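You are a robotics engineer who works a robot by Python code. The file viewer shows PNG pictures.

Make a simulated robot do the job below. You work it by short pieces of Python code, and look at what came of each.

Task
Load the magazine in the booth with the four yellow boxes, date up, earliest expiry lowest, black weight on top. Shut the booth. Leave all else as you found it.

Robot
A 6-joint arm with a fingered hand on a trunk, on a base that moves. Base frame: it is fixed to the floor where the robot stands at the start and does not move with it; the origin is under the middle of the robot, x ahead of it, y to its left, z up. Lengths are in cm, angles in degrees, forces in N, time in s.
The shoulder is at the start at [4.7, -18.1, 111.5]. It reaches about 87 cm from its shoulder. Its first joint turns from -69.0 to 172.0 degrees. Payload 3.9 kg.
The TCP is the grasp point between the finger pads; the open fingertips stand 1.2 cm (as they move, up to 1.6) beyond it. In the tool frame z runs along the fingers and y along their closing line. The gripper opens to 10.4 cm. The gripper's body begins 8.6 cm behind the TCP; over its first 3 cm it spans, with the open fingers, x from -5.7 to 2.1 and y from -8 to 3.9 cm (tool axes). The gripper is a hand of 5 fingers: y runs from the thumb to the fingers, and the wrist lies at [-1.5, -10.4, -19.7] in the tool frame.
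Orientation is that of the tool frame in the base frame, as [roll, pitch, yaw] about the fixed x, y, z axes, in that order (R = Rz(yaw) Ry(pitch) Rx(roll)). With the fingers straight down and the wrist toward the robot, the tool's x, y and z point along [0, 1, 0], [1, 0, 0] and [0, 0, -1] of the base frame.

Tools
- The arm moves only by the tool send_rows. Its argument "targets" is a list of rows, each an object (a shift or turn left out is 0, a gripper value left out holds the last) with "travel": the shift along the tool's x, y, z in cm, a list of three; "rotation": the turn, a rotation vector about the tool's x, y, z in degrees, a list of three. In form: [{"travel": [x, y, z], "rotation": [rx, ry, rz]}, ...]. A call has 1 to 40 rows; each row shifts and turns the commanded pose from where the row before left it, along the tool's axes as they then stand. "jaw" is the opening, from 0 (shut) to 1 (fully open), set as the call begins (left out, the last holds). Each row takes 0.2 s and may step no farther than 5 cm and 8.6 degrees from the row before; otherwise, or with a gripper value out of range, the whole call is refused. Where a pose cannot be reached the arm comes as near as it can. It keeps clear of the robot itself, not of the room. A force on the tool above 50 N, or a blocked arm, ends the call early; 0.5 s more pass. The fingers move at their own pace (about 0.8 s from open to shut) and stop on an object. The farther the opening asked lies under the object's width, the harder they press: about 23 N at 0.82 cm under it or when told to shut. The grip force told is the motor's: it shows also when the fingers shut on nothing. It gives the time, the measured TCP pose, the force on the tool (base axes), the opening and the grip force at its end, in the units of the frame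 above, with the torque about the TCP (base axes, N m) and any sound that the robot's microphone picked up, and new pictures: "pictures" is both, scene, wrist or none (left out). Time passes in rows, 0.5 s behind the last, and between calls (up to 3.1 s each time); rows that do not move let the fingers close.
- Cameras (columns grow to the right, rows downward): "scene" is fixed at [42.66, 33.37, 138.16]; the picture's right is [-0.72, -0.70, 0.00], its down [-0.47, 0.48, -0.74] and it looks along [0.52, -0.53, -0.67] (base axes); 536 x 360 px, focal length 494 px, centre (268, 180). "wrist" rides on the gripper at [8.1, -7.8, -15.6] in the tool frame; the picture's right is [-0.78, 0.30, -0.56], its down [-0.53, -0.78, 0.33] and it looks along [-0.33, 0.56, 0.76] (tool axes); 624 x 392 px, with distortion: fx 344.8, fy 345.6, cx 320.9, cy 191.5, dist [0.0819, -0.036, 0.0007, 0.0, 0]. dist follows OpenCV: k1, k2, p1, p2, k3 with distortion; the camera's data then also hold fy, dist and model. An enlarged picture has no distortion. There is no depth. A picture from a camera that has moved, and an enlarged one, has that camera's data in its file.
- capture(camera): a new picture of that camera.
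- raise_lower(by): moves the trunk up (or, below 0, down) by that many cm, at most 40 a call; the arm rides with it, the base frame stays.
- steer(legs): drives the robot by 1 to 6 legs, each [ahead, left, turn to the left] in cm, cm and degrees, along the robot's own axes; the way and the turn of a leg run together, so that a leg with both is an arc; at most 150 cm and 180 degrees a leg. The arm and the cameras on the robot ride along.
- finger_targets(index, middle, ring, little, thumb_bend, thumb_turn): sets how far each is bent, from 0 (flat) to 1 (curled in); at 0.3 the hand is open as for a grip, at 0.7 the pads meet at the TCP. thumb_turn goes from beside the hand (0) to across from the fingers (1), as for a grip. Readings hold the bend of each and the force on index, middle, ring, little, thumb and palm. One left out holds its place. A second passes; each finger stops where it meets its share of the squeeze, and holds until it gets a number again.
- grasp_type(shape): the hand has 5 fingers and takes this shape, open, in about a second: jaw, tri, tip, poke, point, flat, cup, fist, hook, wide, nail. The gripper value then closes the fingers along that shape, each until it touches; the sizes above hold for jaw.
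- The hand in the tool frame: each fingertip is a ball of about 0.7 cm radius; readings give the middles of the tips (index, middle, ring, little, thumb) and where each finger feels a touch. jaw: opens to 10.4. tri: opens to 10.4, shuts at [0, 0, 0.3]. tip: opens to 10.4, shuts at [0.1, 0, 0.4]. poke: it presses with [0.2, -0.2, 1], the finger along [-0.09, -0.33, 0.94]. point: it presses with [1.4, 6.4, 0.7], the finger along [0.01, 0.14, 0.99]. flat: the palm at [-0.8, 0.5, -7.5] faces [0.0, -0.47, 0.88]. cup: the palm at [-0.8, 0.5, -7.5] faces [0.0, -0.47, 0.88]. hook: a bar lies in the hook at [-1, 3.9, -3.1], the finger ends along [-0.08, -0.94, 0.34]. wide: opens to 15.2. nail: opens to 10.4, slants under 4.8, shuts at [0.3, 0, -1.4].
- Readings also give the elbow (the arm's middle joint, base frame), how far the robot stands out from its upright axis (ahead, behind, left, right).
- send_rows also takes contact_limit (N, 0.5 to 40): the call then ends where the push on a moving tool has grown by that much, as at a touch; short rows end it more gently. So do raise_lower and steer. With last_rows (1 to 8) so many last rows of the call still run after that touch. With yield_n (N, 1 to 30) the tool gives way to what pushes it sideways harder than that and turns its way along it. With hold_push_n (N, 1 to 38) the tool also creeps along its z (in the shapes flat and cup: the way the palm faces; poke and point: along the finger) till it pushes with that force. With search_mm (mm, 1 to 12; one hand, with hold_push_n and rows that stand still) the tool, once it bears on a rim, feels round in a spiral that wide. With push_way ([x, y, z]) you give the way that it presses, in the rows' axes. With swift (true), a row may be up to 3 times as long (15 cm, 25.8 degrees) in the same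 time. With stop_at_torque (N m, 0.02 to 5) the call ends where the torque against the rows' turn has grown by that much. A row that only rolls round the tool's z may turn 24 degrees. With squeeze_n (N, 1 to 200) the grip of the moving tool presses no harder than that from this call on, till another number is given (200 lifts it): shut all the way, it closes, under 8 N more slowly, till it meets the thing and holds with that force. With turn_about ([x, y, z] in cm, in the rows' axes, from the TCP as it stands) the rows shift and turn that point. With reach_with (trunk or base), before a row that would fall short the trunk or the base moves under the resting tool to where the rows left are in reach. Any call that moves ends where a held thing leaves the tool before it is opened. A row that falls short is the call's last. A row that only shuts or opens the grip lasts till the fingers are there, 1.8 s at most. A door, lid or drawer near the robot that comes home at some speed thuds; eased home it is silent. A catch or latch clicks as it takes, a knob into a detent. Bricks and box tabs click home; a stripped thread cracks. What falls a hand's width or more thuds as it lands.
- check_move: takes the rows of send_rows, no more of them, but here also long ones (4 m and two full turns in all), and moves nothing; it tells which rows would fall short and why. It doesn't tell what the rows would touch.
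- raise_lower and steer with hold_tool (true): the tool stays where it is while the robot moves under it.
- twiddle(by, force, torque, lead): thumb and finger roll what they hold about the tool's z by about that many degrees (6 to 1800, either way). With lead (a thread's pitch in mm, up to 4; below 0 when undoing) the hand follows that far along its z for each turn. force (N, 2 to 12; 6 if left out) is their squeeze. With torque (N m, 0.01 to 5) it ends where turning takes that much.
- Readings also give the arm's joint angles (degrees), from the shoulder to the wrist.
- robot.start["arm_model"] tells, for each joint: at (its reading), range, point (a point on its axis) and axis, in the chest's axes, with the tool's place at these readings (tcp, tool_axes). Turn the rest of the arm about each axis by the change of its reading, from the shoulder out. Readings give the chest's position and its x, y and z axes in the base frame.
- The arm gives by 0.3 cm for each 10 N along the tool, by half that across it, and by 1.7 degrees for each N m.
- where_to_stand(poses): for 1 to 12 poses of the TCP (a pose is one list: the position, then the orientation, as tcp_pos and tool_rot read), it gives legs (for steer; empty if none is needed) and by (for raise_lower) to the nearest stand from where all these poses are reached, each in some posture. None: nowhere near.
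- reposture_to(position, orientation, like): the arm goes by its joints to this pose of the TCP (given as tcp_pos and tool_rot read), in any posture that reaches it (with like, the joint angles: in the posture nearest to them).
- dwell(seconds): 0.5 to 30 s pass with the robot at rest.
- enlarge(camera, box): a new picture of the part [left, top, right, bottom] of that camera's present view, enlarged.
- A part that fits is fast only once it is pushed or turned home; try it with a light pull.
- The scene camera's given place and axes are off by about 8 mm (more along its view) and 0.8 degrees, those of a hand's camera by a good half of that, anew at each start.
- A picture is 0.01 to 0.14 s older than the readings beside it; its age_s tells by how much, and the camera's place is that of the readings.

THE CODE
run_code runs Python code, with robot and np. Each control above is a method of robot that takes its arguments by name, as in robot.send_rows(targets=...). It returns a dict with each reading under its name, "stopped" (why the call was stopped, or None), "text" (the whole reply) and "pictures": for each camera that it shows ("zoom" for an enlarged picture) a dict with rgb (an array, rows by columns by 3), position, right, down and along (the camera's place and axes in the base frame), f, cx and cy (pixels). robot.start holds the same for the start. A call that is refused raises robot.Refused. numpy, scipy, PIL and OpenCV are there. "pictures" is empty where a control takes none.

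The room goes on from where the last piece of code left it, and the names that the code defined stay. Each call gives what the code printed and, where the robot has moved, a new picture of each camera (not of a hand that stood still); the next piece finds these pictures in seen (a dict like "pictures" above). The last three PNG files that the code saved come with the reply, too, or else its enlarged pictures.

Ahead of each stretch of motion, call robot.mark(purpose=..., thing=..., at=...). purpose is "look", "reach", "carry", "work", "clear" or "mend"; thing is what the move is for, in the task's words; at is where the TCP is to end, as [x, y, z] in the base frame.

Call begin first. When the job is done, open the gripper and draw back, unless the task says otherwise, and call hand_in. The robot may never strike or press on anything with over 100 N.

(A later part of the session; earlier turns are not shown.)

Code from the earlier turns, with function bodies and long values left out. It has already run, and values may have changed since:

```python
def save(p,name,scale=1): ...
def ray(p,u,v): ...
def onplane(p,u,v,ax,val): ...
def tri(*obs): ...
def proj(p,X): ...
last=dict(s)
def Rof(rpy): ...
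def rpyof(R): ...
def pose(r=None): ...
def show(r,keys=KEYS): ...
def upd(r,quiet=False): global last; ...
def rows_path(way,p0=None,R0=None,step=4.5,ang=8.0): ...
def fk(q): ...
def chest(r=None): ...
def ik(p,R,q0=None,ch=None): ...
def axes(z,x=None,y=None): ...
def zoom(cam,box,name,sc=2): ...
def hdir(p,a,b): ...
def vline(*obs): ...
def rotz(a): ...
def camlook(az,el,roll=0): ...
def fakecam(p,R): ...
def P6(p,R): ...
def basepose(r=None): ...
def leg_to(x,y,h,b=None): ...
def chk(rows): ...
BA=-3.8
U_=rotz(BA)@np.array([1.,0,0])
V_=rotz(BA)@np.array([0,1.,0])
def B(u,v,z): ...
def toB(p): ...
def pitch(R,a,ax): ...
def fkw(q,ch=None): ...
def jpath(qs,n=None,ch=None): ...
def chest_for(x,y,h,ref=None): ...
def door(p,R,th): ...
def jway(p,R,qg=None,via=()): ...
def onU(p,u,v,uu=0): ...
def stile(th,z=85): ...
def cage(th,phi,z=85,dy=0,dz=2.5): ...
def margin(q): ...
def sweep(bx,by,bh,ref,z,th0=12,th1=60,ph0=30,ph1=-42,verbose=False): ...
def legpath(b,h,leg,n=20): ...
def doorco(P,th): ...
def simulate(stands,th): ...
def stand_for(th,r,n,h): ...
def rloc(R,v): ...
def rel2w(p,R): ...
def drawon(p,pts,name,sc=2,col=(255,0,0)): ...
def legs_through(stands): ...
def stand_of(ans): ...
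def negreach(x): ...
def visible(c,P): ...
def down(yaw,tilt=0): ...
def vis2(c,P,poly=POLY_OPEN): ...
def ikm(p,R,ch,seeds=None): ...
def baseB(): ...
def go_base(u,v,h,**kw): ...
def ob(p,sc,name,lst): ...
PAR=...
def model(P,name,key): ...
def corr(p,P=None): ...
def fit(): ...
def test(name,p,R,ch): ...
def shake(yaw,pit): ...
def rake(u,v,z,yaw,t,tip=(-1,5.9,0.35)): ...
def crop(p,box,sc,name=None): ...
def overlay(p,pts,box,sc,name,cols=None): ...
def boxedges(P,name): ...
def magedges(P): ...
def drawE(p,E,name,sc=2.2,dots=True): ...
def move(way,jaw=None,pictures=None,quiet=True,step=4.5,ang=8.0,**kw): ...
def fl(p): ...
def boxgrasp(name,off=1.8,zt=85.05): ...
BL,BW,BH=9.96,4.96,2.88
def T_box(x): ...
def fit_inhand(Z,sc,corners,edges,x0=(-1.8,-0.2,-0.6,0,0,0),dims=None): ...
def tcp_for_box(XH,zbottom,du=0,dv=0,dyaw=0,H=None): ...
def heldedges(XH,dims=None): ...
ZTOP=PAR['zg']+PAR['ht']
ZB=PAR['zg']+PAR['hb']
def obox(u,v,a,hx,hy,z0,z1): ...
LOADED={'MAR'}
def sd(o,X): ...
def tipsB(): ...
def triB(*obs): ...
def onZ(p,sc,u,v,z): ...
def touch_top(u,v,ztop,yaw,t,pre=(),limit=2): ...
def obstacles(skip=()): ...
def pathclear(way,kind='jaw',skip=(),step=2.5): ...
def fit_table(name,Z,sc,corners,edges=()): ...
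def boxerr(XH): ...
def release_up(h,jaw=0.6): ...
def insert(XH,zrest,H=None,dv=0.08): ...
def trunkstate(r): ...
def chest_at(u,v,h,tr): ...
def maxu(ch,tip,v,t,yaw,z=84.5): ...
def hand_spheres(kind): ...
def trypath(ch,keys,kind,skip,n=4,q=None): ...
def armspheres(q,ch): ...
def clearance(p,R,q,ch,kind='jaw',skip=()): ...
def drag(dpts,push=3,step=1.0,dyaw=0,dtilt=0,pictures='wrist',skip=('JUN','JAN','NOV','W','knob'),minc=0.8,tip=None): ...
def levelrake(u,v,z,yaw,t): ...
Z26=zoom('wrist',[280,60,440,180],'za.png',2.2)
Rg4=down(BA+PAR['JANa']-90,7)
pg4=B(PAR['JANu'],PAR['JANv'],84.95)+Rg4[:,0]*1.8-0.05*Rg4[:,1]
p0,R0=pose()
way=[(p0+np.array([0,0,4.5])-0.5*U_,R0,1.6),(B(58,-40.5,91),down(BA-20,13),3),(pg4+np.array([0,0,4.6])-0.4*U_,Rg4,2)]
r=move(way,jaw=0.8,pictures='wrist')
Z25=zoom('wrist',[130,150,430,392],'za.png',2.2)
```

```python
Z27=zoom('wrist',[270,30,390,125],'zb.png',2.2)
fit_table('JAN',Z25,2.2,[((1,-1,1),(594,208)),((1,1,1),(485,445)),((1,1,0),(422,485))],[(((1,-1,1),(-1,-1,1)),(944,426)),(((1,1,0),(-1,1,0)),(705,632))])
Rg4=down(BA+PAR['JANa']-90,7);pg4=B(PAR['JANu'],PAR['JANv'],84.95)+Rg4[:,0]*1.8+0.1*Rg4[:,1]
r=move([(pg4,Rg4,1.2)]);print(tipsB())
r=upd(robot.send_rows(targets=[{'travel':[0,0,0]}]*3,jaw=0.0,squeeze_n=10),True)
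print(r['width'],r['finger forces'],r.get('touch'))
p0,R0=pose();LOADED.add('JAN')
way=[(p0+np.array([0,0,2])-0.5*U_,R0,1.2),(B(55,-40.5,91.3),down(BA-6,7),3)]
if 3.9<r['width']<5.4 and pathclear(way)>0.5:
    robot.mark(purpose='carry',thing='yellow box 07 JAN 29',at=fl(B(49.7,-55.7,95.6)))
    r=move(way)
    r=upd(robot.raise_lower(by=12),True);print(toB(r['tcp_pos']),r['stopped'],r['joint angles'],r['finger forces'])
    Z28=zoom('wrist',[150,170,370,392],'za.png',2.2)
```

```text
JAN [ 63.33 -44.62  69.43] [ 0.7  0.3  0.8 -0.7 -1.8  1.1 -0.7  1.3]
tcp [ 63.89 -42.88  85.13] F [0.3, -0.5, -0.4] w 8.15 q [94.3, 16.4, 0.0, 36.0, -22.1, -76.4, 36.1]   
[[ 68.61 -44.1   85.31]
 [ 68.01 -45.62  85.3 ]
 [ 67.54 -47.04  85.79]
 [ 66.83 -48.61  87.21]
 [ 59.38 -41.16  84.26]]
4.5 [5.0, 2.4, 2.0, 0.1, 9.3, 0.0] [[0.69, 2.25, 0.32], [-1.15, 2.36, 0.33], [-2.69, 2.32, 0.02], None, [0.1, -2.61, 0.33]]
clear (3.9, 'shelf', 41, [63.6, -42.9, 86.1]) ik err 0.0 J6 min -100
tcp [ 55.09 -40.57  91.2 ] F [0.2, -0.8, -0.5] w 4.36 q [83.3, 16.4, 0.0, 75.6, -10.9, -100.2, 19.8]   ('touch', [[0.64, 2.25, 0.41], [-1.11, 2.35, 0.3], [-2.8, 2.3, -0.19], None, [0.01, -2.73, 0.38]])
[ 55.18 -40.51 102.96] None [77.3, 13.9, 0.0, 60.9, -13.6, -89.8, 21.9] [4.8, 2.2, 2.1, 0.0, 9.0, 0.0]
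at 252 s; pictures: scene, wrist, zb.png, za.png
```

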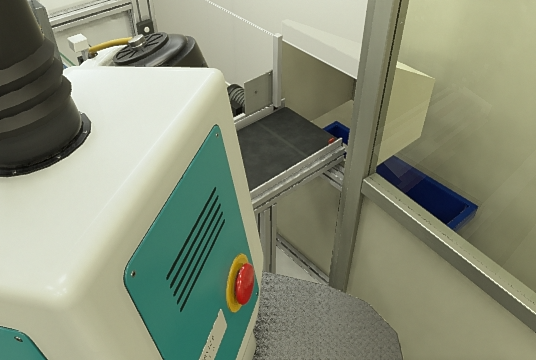

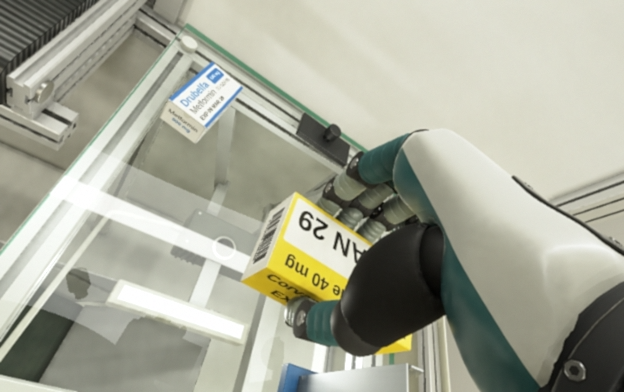

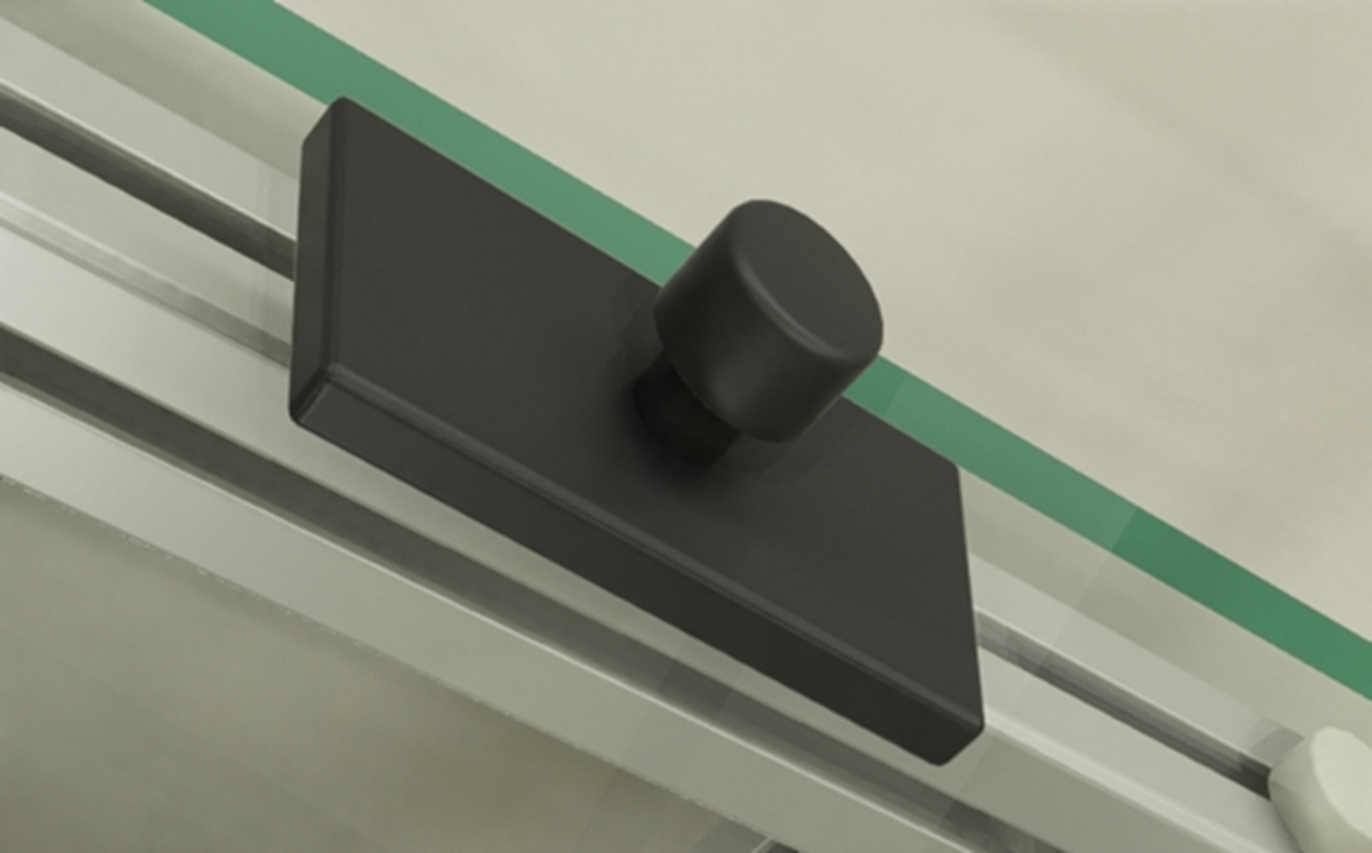

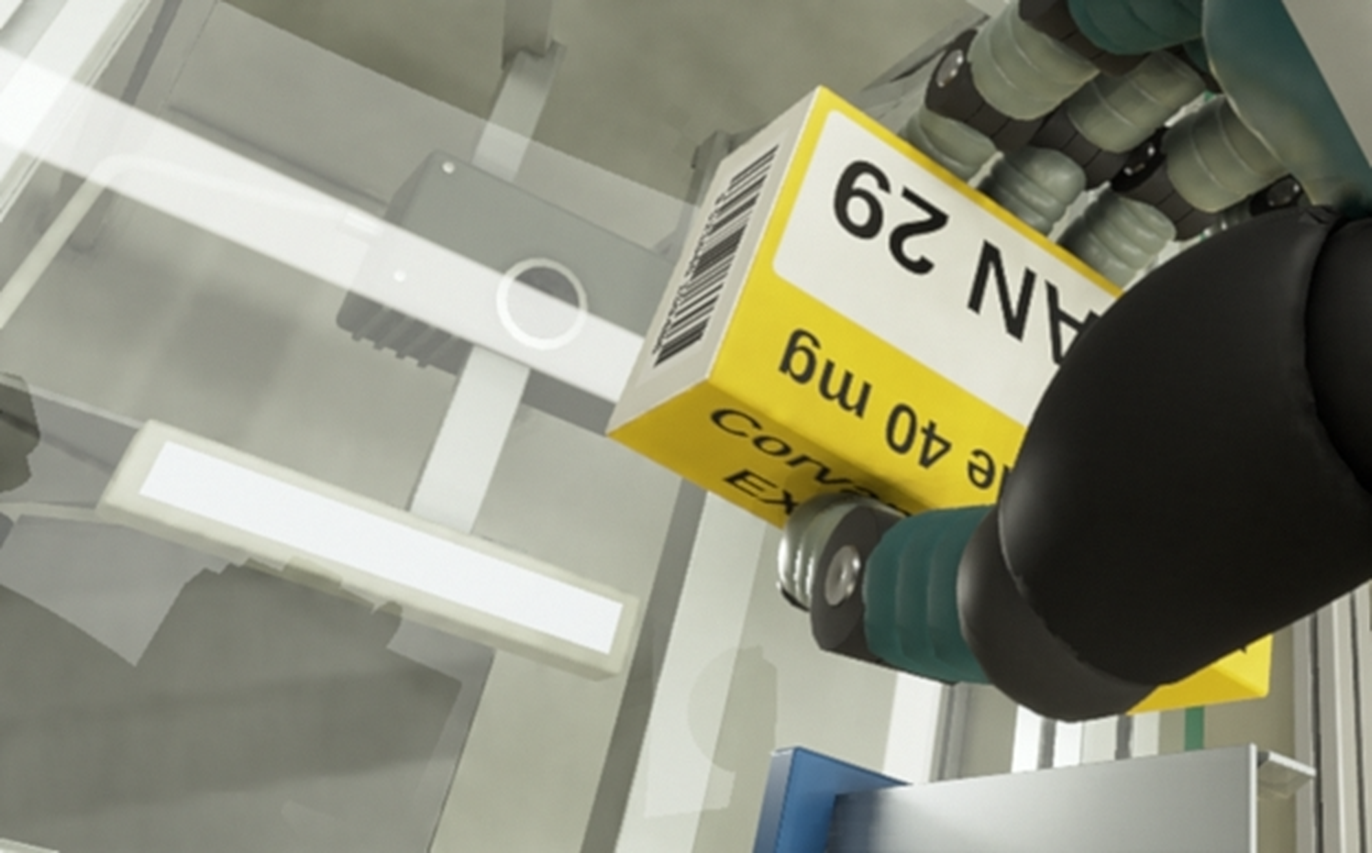

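```python
XH=fit_inhand(Z28,2.2,[((1,1,0),(820,85)),((1,-1,0),(710,377)),((1,-1,1),(607,434)),((-1,-1,0),(1268,694))],[(((1,1,0),(-1,1,0)),(1122,290)),(((1,-1,1),(-1,-1,1)),(782,528)),(((-1,-1,0),(-1,-1,1)),(1130,714))],x0=(-1.8,-.2,-.6,6,0,0))
pa,Ra=tcp_for_box(XH,ZTOP+1.6);pt,Rt=tcp_for_box(XH,ZTOP+0.5);print(toB(pt),rpyof(Rt))
r=move([(pa+V_*0.5,Ra,3),(pt,Rt,0.6)],pictures='wrist')
Z29=zoom('wrist',[150,170,370,392],'za.png',2.2);drawE(Z29,heldedges(XH)+magedges(PAR),'za.png');print(boxerr(XH))
```

```text
in hand [-2.03 -0.15 -0.65  7.22  0.17  0.12] res [ 0.5 -0.5 -0.6 -0.4  0.8  1.2 -1.3 -0.6  1.2 -0.4  0.9]
[ 49.75 -55.54 101.55] [172.78   0.18  85.87]
tcp [ 49.59 -55.47 101.62] F [0.6, 0.3, 0.2] w 4.37 q [56.2, 40.9, 0.0, 92.4, 18.6, -99.6, 21.7]   ('touch', [[0.56, 2.32, 0.39], [-1.2, 2.29, 0.37], [-2.59, 2.18, -0.03], None, [0.07, -2.74, 0.53]])
(array([-0.13,  0.08, 99.36]), array([-0.48,  0.18, -0.03]))
at 254 s; pictures: scene, wrist, za.png
```

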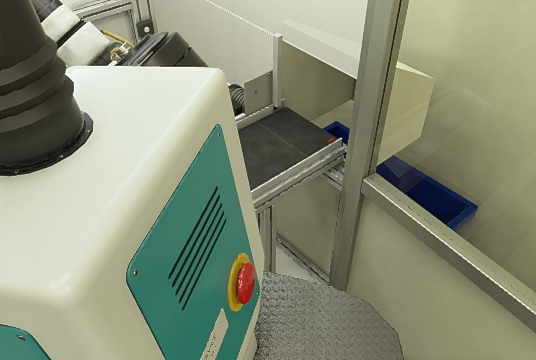

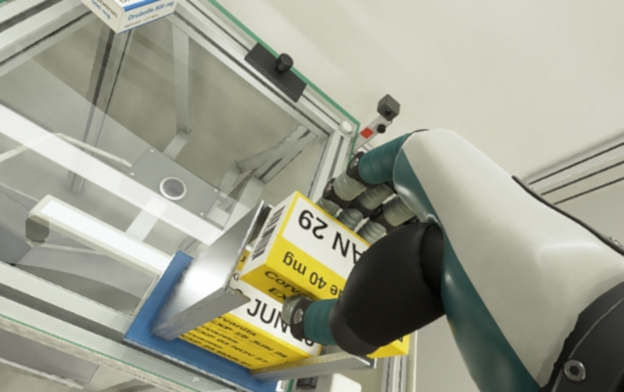

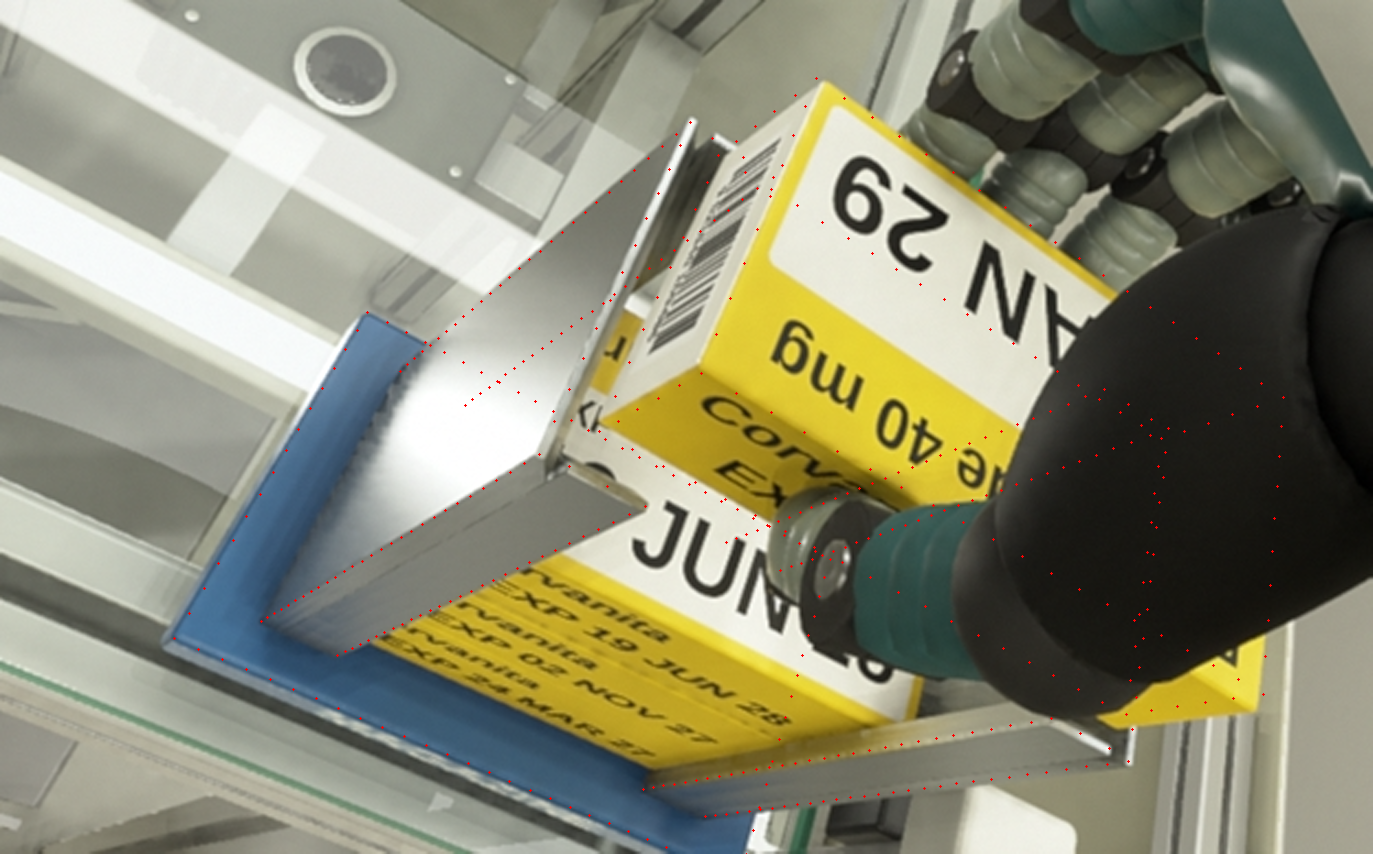

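```python
XH=fit_inhand(Z29,2.2,[((1,1,0),(823,80)),((1,-1,0),(701,367)),((1,-1,1),(602,422)),((-1,-1,0),(1256,710))],[(((1,1,0),(-1,1,0)),(1118,296)),(((1,-1,1),(-1,-1,1)),(772,520)),(((-1,-1,0),(-1,-1,1)),(1120,728))],x0=XH)
print(boxerr(XH))
r=insert(XH,ZB+3*BH,dv=0)
if abs(boxerr(XH)[0][2]-(ZB+3*BH))<0.4:
    robot.mark(purpose='clear',thing='yellow box 07 JAN 29',at=fl(np.r_[pose()[0][:2],102]))
    r=release_up(102)
    W30=r['pictures']['wrist'];Z30=zoom('wrist',[130,170,400,392],'za.png',2.2)
```

```text
in hand [-2.14 -0.19 -0.51  6.73 -0.24  2.28] res [ 2.1  1.6 -0.6 -1.7 -0.6  0.8 -0.5 -0.7  2.1 -2.6 -0.6]
(array([-0.13, -0.04, 99.23]), array([-0.97, -0.09,  2.16]))
tcp [ 49.53 -55.37 100.34] F [0.6, -1.0, 0.1] w 4.3 q [54.6, 41.7, 0.0, 92.2, 21.1, -98.4, 21.4] stopped in row 7: the force on the tool changed by as much as was asked; the commanded pose now lies on the row's line, as far along as the tool got  ('touch', [[0.66, 2.34, 0.46], [-1.12, 2.38, 0.29], [-2.81, 2.29, 0.05], None, [-0.09, -2.64, 0.37]])
(array([-0.17,  0.05, 97.95]), array([ 0.13, -0.01,  0.36])) rest 93.12000892738723 [5.3, 2.6, 1.7, 0.0, 9.3, 0.0]
at 256 s; pictures: scene, wrist
```

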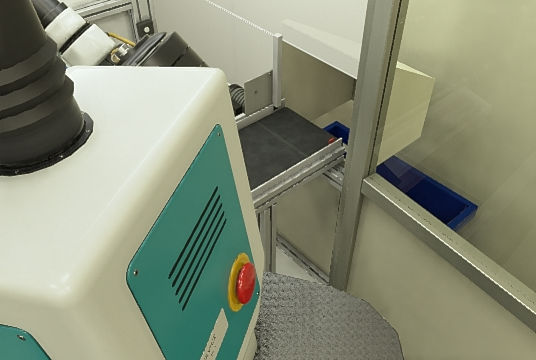

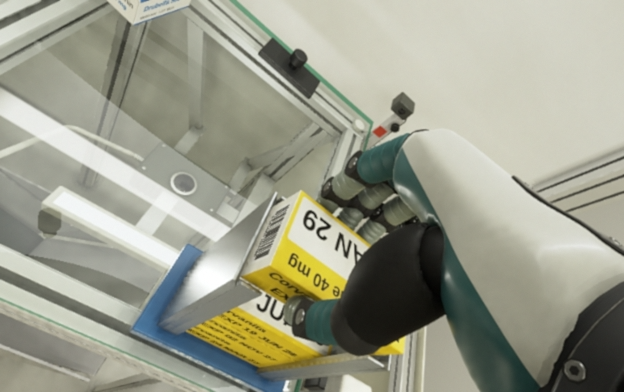

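```python
import inspect
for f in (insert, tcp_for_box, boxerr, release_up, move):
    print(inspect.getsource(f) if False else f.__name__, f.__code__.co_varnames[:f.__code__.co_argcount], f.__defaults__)
print(boxerr(XH))
print(last['text'])
print(baseB())
```

```text
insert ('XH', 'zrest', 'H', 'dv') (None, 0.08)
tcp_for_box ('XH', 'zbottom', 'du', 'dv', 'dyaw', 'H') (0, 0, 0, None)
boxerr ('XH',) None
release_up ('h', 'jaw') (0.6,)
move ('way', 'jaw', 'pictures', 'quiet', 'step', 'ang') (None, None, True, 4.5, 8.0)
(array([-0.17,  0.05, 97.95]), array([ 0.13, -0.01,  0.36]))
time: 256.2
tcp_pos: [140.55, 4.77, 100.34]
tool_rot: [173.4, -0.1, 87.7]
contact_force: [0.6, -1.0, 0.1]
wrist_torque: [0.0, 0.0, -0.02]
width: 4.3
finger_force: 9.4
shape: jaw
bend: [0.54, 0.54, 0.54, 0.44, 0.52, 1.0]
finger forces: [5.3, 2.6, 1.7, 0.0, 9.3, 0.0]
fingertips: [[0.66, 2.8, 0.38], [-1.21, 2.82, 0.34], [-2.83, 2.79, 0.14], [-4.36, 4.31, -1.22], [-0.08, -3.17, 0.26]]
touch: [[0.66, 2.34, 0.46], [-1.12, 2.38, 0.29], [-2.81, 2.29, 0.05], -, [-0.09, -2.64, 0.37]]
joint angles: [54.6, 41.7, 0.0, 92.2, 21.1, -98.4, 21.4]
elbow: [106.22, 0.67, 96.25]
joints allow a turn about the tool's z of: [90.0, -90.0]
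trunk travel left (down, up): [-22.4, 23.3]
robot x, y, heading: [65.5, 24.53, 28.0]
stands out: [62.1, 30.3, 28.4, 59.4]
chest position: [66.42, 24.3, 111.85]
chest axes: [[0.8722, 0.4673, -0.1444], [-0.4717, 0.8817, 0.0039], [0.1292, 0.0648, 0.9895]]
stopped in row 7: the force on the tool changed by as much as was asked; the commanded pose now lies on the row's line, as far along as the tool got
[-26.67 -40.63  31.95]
at 256 s; pictures: none, as the robot has not moved
```

```python
r=robot.capture(camera='wrist')
from PIL import Image
Image.fromarray(r['pictures']['wrist']['rgb']).resize((1248,784)).save('w.png')
print(tcp_for_box(XH,97.95,du=0.12), pose())
```

```text
(array([140.82,   4.7 , 100.34]), array([[ 0.03,  0.99,  0.12],
       [ 1.  , -0.03, -0.  ],
       [ 0.  ,  0.12, -0.99]])) (array([140.55,   4.77, 100.34]), array([[ 0.04,  0.99,  0.11],
       [ 1.  , -0.04, -0.  ],
       [ 0.  ,  0.11, -0.99]]))
at 256 s; pictures: w.png
```

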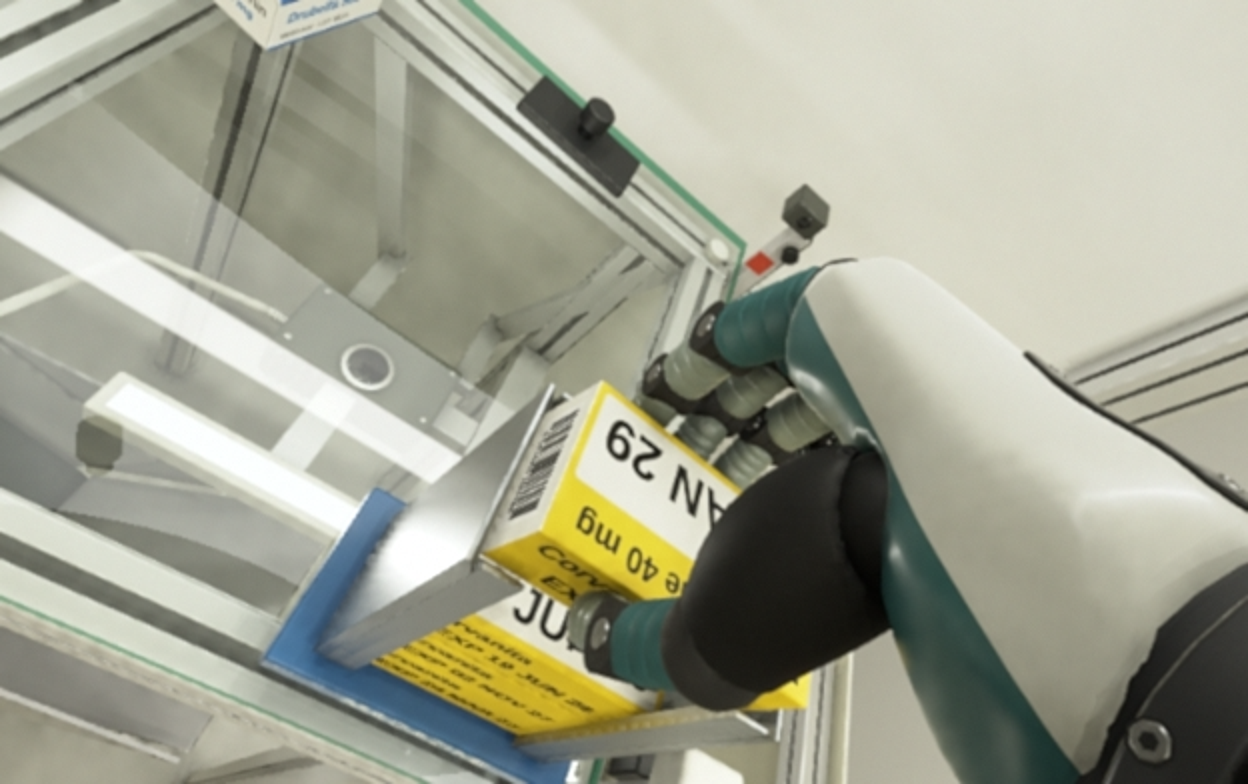

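```python
zr=ZB+3*BH
pe=tcp_for_box(XH,zr,du=0.05,dv=0.05)[0]
robot.mark(purpose='carry',thing='yellow box 07 JAN 29',at=[float(x) for x in pe])
way=[tcp_for_box(XH,97.75,du=0.08,dv=0.05)+(0.2,), tcp_for_box(XH,96.8,du=0.08,dv=0.05)+(0.3,), tcp_for_box(XH,zr+0.6,du=0.05,dv=0.05)+(0.5,), tcp_for_box(XH,zr-0.2,du=0.05,dv=0.05)+(0.2,)]
move(way,contact_limit=3.5)
print(boxerr(XH), zr); print(last['text'][:900])
```

```text
tcp [ 49.81 -55.45 100.08] F [0.8, -1.4, -0.7] w 4.41 q [54.5, 41.8, 0.0, 91.6, 21.4, -97.8, 20.9] stopped in row 5: the force on the tool changed by as much as was asked; the commanded pose now lies on the row's line, as far along as the tool got  ('touch', [[0.64, 2.3, 0.31], [-1.1, 2.2, 0.28], [-2.8, 2.17, -0.03], None, [0.0, -2.7, 0.31]])
(array([ 0.13, -0.03, 97.68]), array([ 0.23,  0.08, -0.04])) 93.12000892738723
time: 257.6
tcp_pos: [140.83, 4.67, 100.08]
tool_rot: [173.5, -0.2, 88.1]
contact_force: [0.8, -1.4, -0.7]
wrist_torque: [-0.03, -0.01, -0.01]
width: 4.41
finger_force: 9.8
shape: jaw
bend: [0.54, 0.54, 0.55, 0.44, 0.52, 1.0]
finger forces: [5.5, 2.4, 1.8, 0.1, 9.4, 0.0]
fingertips: [[0.54, 2.81, 0.37], [-1.21, 2.82, 0.34], [-2.85, 2.71, -0.01], [-4.36, 4.31, -1.22], [-0.08, -3.17, 0.26]]
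touch: [[0.64, 2.3, 0.31], [-1.1, 2.2, 0.28], [-2.8, 2.17, -0.03], -, [0.0, -2.7, 0.31]]
joint angles: [54.5, 41.8, 0.0, 91.6, 21.4, -97.8, 20.9]
elbow: [106.11, 0.52, 96.63]
joints allow a turn about the tool's z of: [110.0, -90.0]
trunk travel left (down, up): [-22.4, 23.3]
robot x, y, heading: [65.5, 24.53, 28.1]
stands out: [62.3, 30.3, 28.4, 59.6]
chest position: [66.44, 24.29, 111.85]
chest axes: [[0.8722, 0.4674, -0.1446], [-0.4718, 0.8817, 0.0041], [0.1294, 0.0647, 0.9895]]
stopped in row 5: the
at 258 s; pictures: scene, wrist
```

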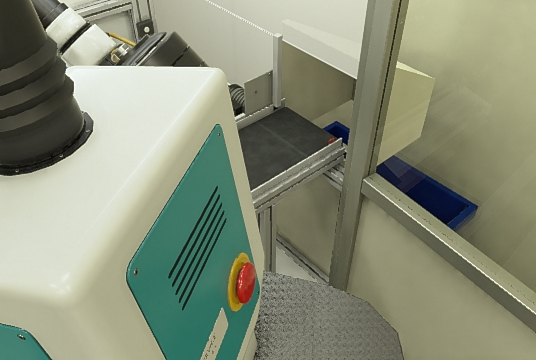

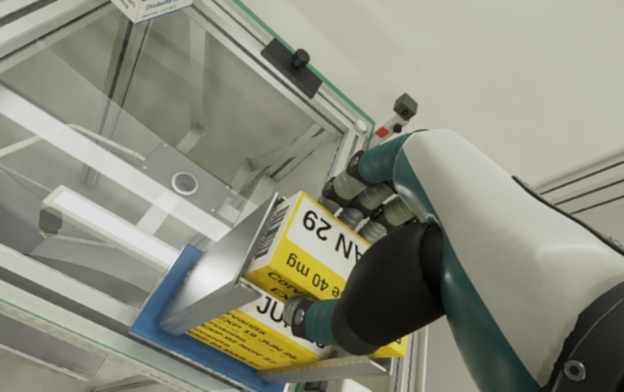

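```python
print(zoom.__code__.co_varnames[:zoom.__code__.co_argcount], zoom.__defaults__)
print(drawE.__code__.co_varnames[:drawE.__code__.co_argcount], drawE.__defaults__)
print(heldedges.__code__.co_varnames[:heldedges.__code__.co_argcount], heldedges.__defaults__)
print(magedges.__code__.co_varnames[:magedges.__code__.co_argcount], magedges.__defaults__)
Z30=zoom('wrist',[200,170,430,370],'z30.png',2.2)
```

```text
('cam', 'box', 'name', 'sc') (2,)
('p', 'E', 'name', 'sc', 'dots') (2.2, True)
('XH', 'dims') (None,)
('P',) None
at 258 s; pictures: z30.png
```

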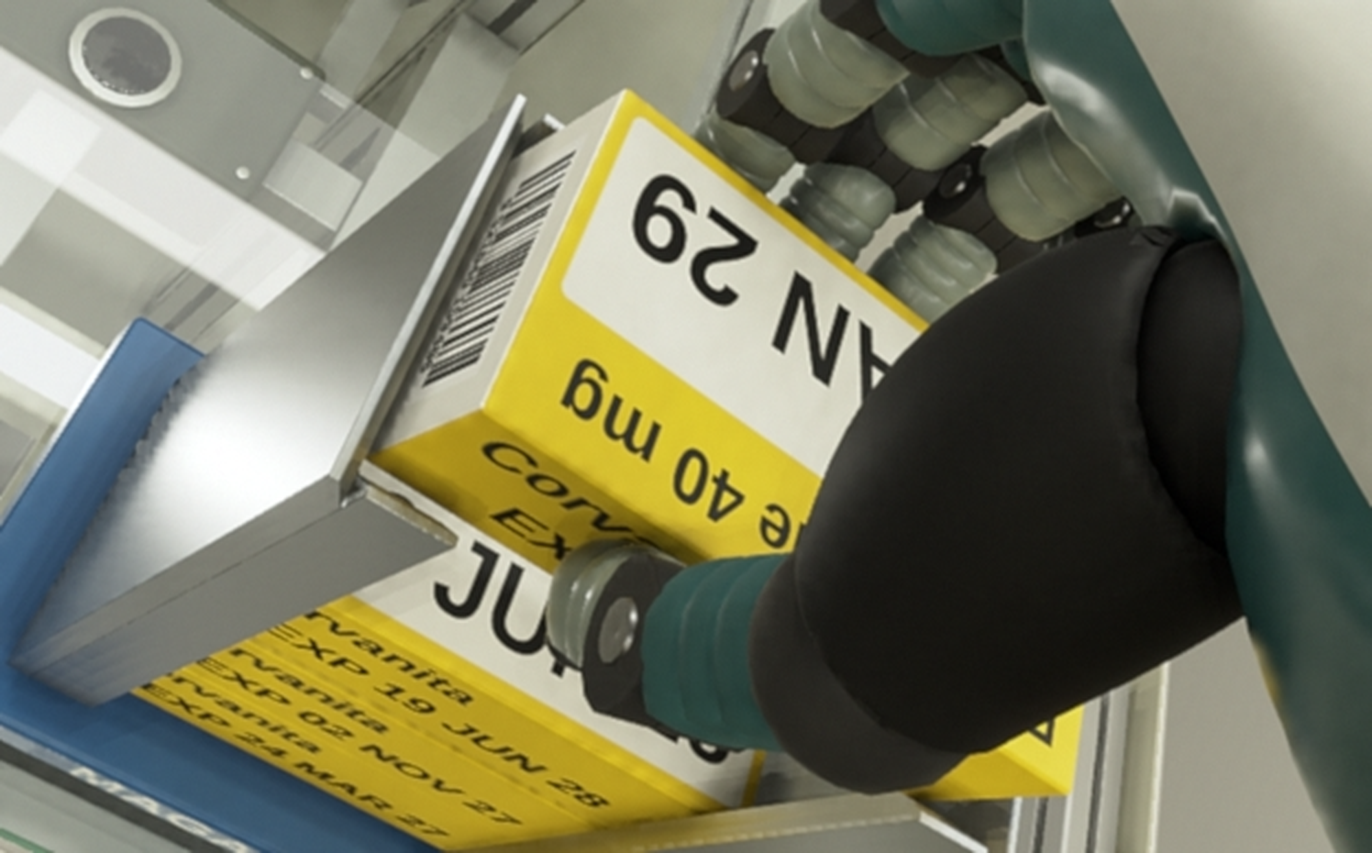

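```python
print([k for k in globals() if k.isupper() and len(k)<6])
print(PAR)
try:
    E=heldedges(XH)+magedges(PAR)
except Exception as e:
    print(e); E=heldedges(XH)
drawE(Z30,E,'o.png')
```

```text
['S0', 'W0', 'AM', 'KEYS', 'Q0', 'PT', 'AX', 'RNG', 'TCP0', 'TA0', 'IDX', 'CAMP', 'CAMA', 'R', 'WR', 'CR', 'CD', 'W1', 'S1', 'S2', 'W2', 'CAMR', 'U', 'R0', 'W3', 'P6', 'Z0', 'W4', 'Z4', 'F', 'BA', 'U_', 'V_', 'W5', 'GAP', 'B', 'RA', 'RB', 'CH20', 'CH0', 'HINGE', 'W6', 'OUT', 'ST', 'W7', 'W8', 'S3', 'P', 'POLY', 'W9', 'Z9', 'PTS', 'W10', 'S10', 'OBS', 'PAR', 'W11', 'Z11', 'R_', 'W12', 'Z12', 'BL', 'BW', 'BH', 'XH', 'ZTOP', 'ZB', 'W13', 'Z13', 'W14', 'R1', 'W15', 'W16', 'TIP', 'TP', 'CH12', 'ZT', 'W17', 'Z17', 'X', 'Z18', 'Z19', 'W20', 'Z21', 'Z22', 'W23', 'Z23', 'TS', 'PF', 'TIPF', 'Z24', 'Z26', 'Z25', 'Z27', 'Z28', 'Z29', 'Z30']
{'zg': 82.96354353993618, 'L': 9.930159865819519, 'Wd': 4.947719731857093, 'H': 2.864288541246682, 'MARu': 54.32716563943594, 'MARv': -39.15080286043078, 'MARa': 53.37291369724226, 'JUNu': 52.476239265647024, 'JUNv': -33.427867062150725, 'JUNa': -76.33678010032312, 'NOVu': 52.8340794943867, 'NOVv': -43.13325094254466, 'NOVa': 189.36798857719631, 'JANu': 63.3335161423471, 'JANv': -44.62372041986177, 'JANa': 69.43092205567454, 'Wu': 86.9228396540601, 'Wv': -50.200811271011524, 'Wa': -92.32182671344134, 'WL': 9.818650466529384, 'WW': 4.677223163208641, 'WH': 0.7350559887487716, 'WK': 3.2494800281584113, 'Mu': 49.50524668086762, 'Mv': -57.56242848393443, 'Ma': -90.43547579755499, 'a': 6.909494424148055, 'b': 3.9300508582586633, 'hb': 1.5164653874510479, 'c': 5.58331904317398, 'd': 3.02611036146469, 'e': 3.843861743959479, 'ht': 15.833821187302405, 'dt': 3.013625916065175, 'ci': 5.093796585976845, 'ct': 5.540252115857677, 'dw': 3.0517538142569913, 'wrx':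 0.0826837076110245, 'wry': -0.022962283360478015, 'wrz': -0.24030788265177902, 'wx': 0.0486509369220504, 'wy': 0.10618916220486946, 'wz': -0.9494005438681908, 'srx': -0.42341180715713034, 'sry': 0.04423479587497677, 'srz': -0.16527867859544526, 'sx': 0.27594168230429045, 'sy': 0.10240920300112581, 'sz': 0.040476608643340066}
at 258 s; pictures: o.png
```

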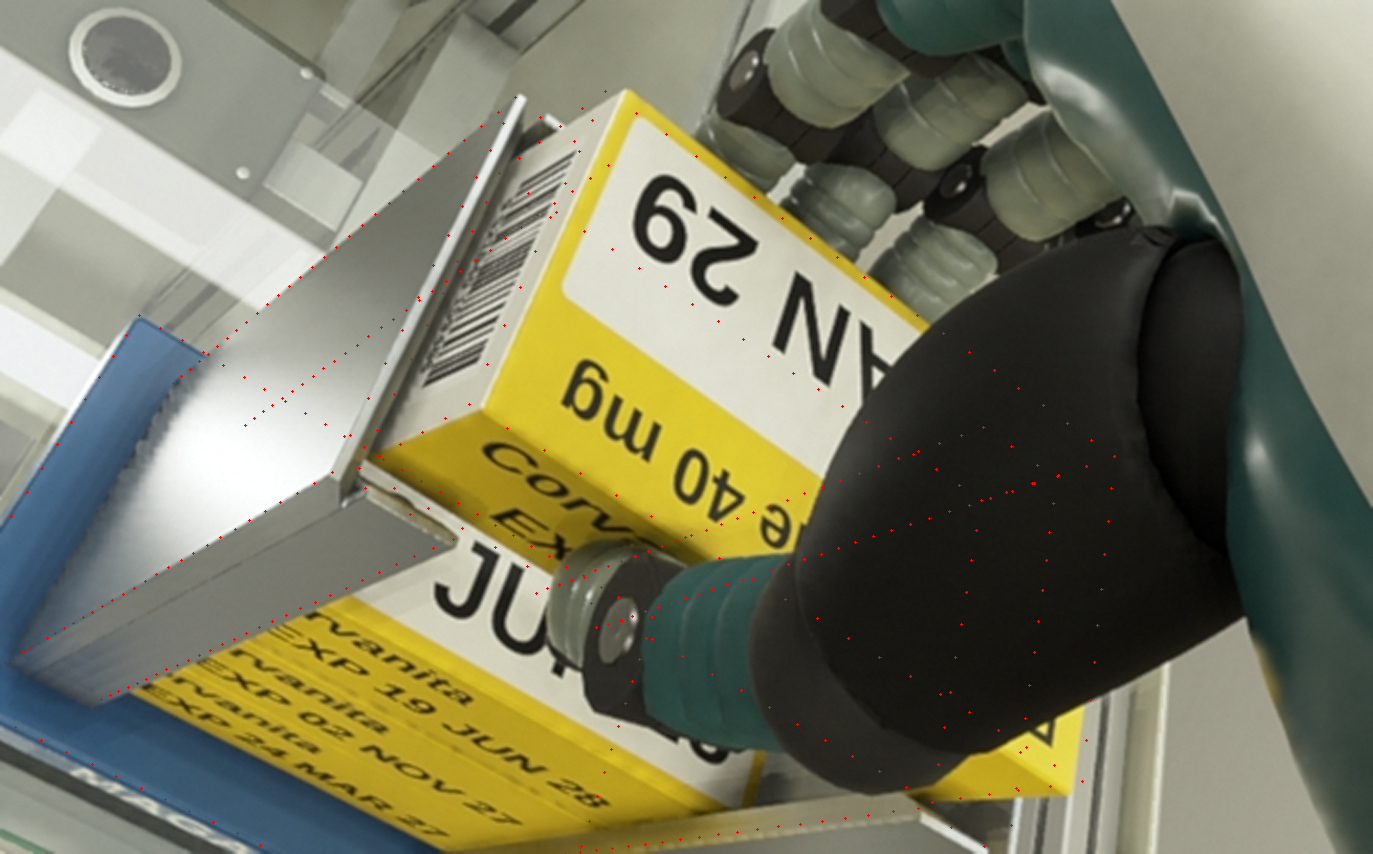

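```python
from scipy.spatial.transform import Rotation as Rot
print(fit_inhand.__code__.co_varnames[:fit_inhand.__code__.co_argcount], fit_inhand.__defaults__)
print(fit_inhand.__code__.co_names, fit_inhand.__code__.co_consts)
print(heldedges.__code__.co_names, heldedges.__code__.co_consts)
print(XH)
import dis
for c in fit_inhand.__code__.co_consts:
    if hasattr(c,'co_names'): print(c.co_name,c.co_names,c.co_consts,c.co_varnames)
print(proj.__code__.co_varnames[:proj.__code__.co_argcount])
E=heldedges(XH); print(len(E), E[0])
```

```text
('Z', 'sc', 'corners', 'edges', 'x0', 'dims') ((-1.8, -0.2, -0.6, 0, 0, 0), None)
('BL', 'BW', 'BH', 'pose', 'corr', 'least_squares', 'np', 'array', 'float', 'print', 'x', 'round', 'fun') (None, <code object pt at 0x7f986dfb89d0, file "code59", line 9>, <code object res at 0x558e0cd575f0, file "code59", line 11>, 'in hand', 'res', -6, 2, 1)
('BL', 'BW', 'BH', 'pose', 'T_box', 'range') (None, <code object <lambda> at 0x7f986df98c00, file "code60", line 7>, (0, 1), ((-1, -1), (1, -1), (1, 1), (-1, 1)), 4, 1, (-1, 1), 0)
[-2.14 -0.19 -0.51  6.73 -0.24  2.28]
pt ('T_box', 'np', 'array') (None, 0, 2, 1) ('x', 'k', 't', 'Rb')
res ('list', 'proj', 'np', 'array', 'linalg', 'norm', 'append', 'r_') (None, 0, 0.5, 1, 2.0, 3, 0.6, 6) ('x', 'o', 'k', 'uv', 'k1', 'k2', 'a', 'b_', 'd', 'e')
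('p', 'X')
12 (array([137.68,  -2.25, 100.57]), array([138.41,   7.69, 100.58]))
at 258 s; pictures: none, as the robot has not moved
```

```python
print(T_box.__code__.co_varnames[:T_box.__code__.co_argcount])
pz=corr(Z30) if corr.__code__.co_argcount==1 or corr.__defaults__ else None
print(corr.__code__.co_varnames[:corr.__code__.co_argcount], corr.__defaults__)
t,Rb=T_box(XH,*pose()) if T_box.__code__.co_argcount==3 else T_box(XH)
for k in [(a,b,c) for a in(-1,1) for b in (-1,1) for c in (0,1)]:
    for sg in (1,):
        P_=t+Rb@np.array([k[0]*BL/2,k[1]*BW/2,(k[2]-0.5)*BH])
        print(k,toB(P_).round(2),(np.array(proj(pz,P_))*2.2).round(0))
```

```text
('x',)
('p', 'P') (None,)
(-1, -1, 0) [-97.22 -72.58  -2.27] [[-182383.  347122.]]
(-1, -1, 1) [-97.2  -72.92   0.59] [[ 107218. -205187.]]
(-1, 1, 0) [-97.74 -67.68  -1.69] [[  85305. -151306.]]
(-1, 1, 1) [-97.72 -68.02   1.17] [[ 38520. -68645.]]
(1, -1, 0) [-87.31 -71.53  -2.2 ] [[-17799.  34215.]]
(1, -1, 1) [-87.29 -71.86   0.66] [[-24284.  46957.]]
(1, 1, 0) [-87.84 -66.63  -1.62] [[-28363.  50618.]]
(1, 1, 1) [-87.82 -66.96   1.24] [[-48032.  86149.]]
at 258 s; pictures: none, as the robot has not moved
```

```python
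p_,R_t=pose()
def heldcorners(XH):
    t,Rb=T_box(XH); p_,Rt=pose(); o={}
    for k in [(a,b,c) for a in(-1,1) for b in (-1,1) for c in (0,1)]:
        o[k]=p_+Rt@(t+Rb@np.array([k[0]*BL/2,k[1]*BW/2,(k[2]-0.5)*BH]))
    return o
for k,P_ in heldcorners(XH).items(): print(k,toB(P_).round(2),(np.array(proj(pz,P_))*2.2).round(0))
for e in heldedges(XH)[:12]: print(toB(e[0]).round(2),toB(e[1]).round(2),(np.array(proj(pz,e[0]))*2.2).round(0),(np.array(proj(pz,e[1]))*2.2).round(0))
```

```text
(-1, -1, 0) [ 47.13 -62.56 102.01] [[1168.  769.]]
(-1, -1, 1) [ 47.12 -62.56  99.13] [[1003.  792.]]
(-1, 1, 0) [ 52.09 -62.6  101.99] [[1189.  431.]]
(-1, 1, 1) [ 52.08 -62.59  99.11] [[1044.  479.]]
(1, -1, 0) [ 47.2  -52.6  102.02] [[534. 366.]]
(1, -1, 1) [ 47.19 -52.6   99.14] [[411. 437.]]
(1, 1, 0) [ 52.16 -52.64 102.  ] [[666.  42.]]
(1, 1, 1) [ 52.15 -52.63  99.12] [[549. 133.]]
[ 47.13 -62.56 100.57] [ 47.2  -52.6  100.58] [[1081.  781.]] [[468. 404.]]
[ 47.2  -52.6  100.58] [ 52.16 -52.63 100.56] [[468. 404.]] [[604.  90.]]
[ 52.16 -52.63 100.56] [ 52.09 -62.59 100.55] [[604.  90.]] [[1113.  456.]]
[ 52.09 -62.59 100.55] [ 47.13 -62.56 100.57] [[1113.  456.]] [[1081.  781.]]
[ 47.12 -62.56  97.69] [ 47.18 -52.6   97.7 ] [[931. 801.]] [[359. 468.]]
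[ 47.18 -52.6   97.7 ] [ 52.14 -52.63  97.68] [[359. 468.]] [[499. 173.]]
[ 52.14 -52.63  97.68] [ 52.08 -62.59  97.67] [[499. 173.]] [[980. 499.]]
[ 52.08 -62.59  97.67] [ 47.12 -62.56  97.69] [[980. 499.]] [[931. 801.]]
[ 47.13 -62.56 100.57] [ 47.12 -62.56  97.69] [[1081.  781.]] [[931. 801.]]
[ 52.09 -62.59 100.55] [ 52.08 -62.59  97.67] [[1113.  456.]] [[980. 499.]]
[ 47.2  -52.6  100.58] [ 47.18 -52.6   97.7 ] [[468. 404.]] [[359. 468.]]
[ 52.16 -52.63 100.56] [ 52.14 -52.63  97.68] [[604.  90.]] [[499. 173.]]
at 258 s; pictures: none, as the robot has not moved
```

```python
from scipy.optimize import least_squares
def hp(x,k):
    t,Rb=T_box(x); p_,Rt=pose()
    return p_+Rt@(t+Rb@np.array([k[0]*BL/2,k[1]*BW/2,k[2]*BH]))   # k2=0 top, 1 bottom
cs={(1,-1,0):(485,409),(1,1,0):(626,89),(1,-1,1):(367,458),(-1,-1,0):(1072,794)}
ed=[((1,1,0),(-1,1,0),(927,325)),((1,-1,0),(-1,-1,0),(700,561)),((1,-1,1),(-1,-1,1),(548,572)),((1,1,0),(1,1,1),(530,152)),((-1,-1,0),(-1,1,0),(1082,708)),((-1,-1,0),(-1,-1,1),(915,799))]
def res(x):
    o=[]
    for k,uv in cs.items(): o+=list(np.ravel(proj(pz,hp(x,k)))*2.2-np.array(uv))
    for k1,k2,uv in ed:
        a=np.ravel(proj(pz,hp(x,k1)))*2.2;b=np.ravel(proj(pz,hp(x,k2)))*2.2;d=(b-a)/np.linalg.norm(b-a);e=np.array(uv)-a
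        o.append(d[0]*e[1]-d[1]*e[0])
    return np.array(o)
s=least_squares(res,XH);print(s.x.round(2),s.fun.round(1))
XH2=s.x
print(boxerr(XH2))
for k in [(a,b,c) for a in(-1,1) for b in (-1,1) for c in (0,1)]: print(k,toB(hp(XH2,k)).round(2))
drawE(Z30,heldedges(XH2)+magedges(PAR),'o.png')
```

```text
[-2.29 -0.26 -0.53  3.98  2.16  2.72] [-3.   2.4  1.6  0.6 -0.1  2.1 -2.7  0.5  2.6  6.2 -0.1 -0.1  0.4  1.8]
(array([ 0.19, -0.06, 97.7 ]), array([-2.46,  2.56,  0.26]))
(-1, -1, 0) [ 47.04 -62.69 100.24]
(-1, -1, 1) [ 47.16 -62.57  97.37]
(-1, 1, 0) [ 51.99 -62.76 100.45]
(-1, 1, 1) [ 52.12 -62.63  97.58]
(1, -1, 0) [ 47.15 -52.75 100.69]
(1, -1, 1) [ 47.27 -52.62  97.81]
(1, 1, 0) [ 52.1  -52.81 100.9 ]
(1, 1, 1) [ 52.23 -52.68  98.03]
at 258 s; pictures: o.png
```

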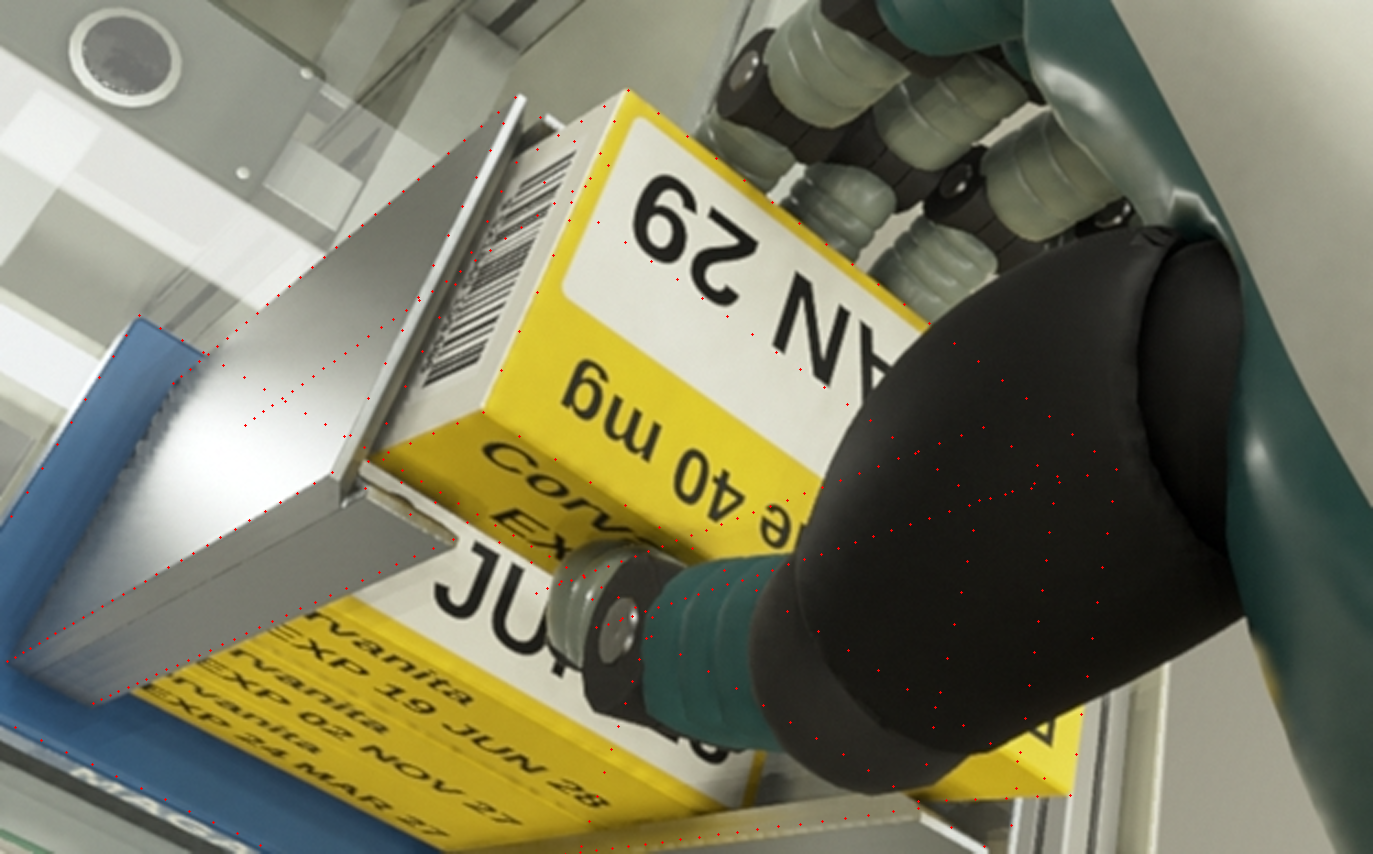

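```python
XHm=0.3*XH+0.7*XH2
print(boxerr(XHm))
way=[tcp_for_box(XHm,97.7,du=0.0,dv=-0.12)+(0.2,), tcp_for_box(XHm,96.8,du=0.0,dv=-0.12)+(0.25,), tcp_for_box(XHm,zr+0.6,du=0.0,dv=-0.08)+(0.5,), tcp_for_box(XHm,zr-0.2,du=0.0,dv=-0.08)+(0.2,)]
move(way,contact_limit=3.5)
print(boxerr(XHm), zr); print(last['text'][:600])
Z31=zoom('wrist',[200,170,430,370],'z31.png',2.2)
drawE(Z31,heldedges(XHm)+magedges(PAR),'o.png')
```

```text
(array([ 0.17, -0.05, 97.69]), array([-1.66,  1.82,  0.17]))
tcp [ 49.61 -55.36  95.63] F [0.4, -0.4, 0.7] w 4.42 q [48.9, 41.4, 0.0, 91.7, 21.0, -94.4, 21.4] stopped in row 16: the force on the tool changed by as much as was asked; the commanded pose now lies on the row's line, as far along as the tool got  ('touch', [[0.56, 2.3, 0.3], [-1.12, 2.22, 0.33], [-2.65, 2.2, 0.01], None, [0.01, -2.78, 0.29]])
(array([-0.09, -0.04, 93.32]), array([ 0.07, -0.06, -0.41])) 93.12000892738723
time: 261.7
tcp_pos: [140.63, 4.77, 95.63]
tool_rot: [175.3, 1.6, 88.7]
contact_force: [0.4, -0.4, 0.7]
wrist_torque: [-0.02, 0.08, 0.0]
width: 4.42
finger_force: 10.0
shape: jaw
bend: [0.54, 0.54, 0.55, 0.44, 0.52, 1.0]
finger forces: [5.6, 2.5, 1.7, 0.0, 9.3, 0.0]
fingertips: [[0.54, 2.81, 0.37], [-1.07, 2.75, 0.45], [-2.85, 2.71, -0.01], [-4.36, 4.31, -1.22], [-0.08, -3.17, 0.26]]
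touch: [[0.56, 2.3, 0.3], [-1.12, 2.22, 0.33], [-2.65, 2.2, 0.01], -, [0.01, -2.78, 0.29]]
joint angles: [48.9, 41.4, 0.0, 91.7, 21.0, -94.4, 21.4]
elbow: [104.74, 0.02, 94.4]
joints allow a turn about the tool's
at 262 s; pictures: scene, wrist, z31.png, o.png
```

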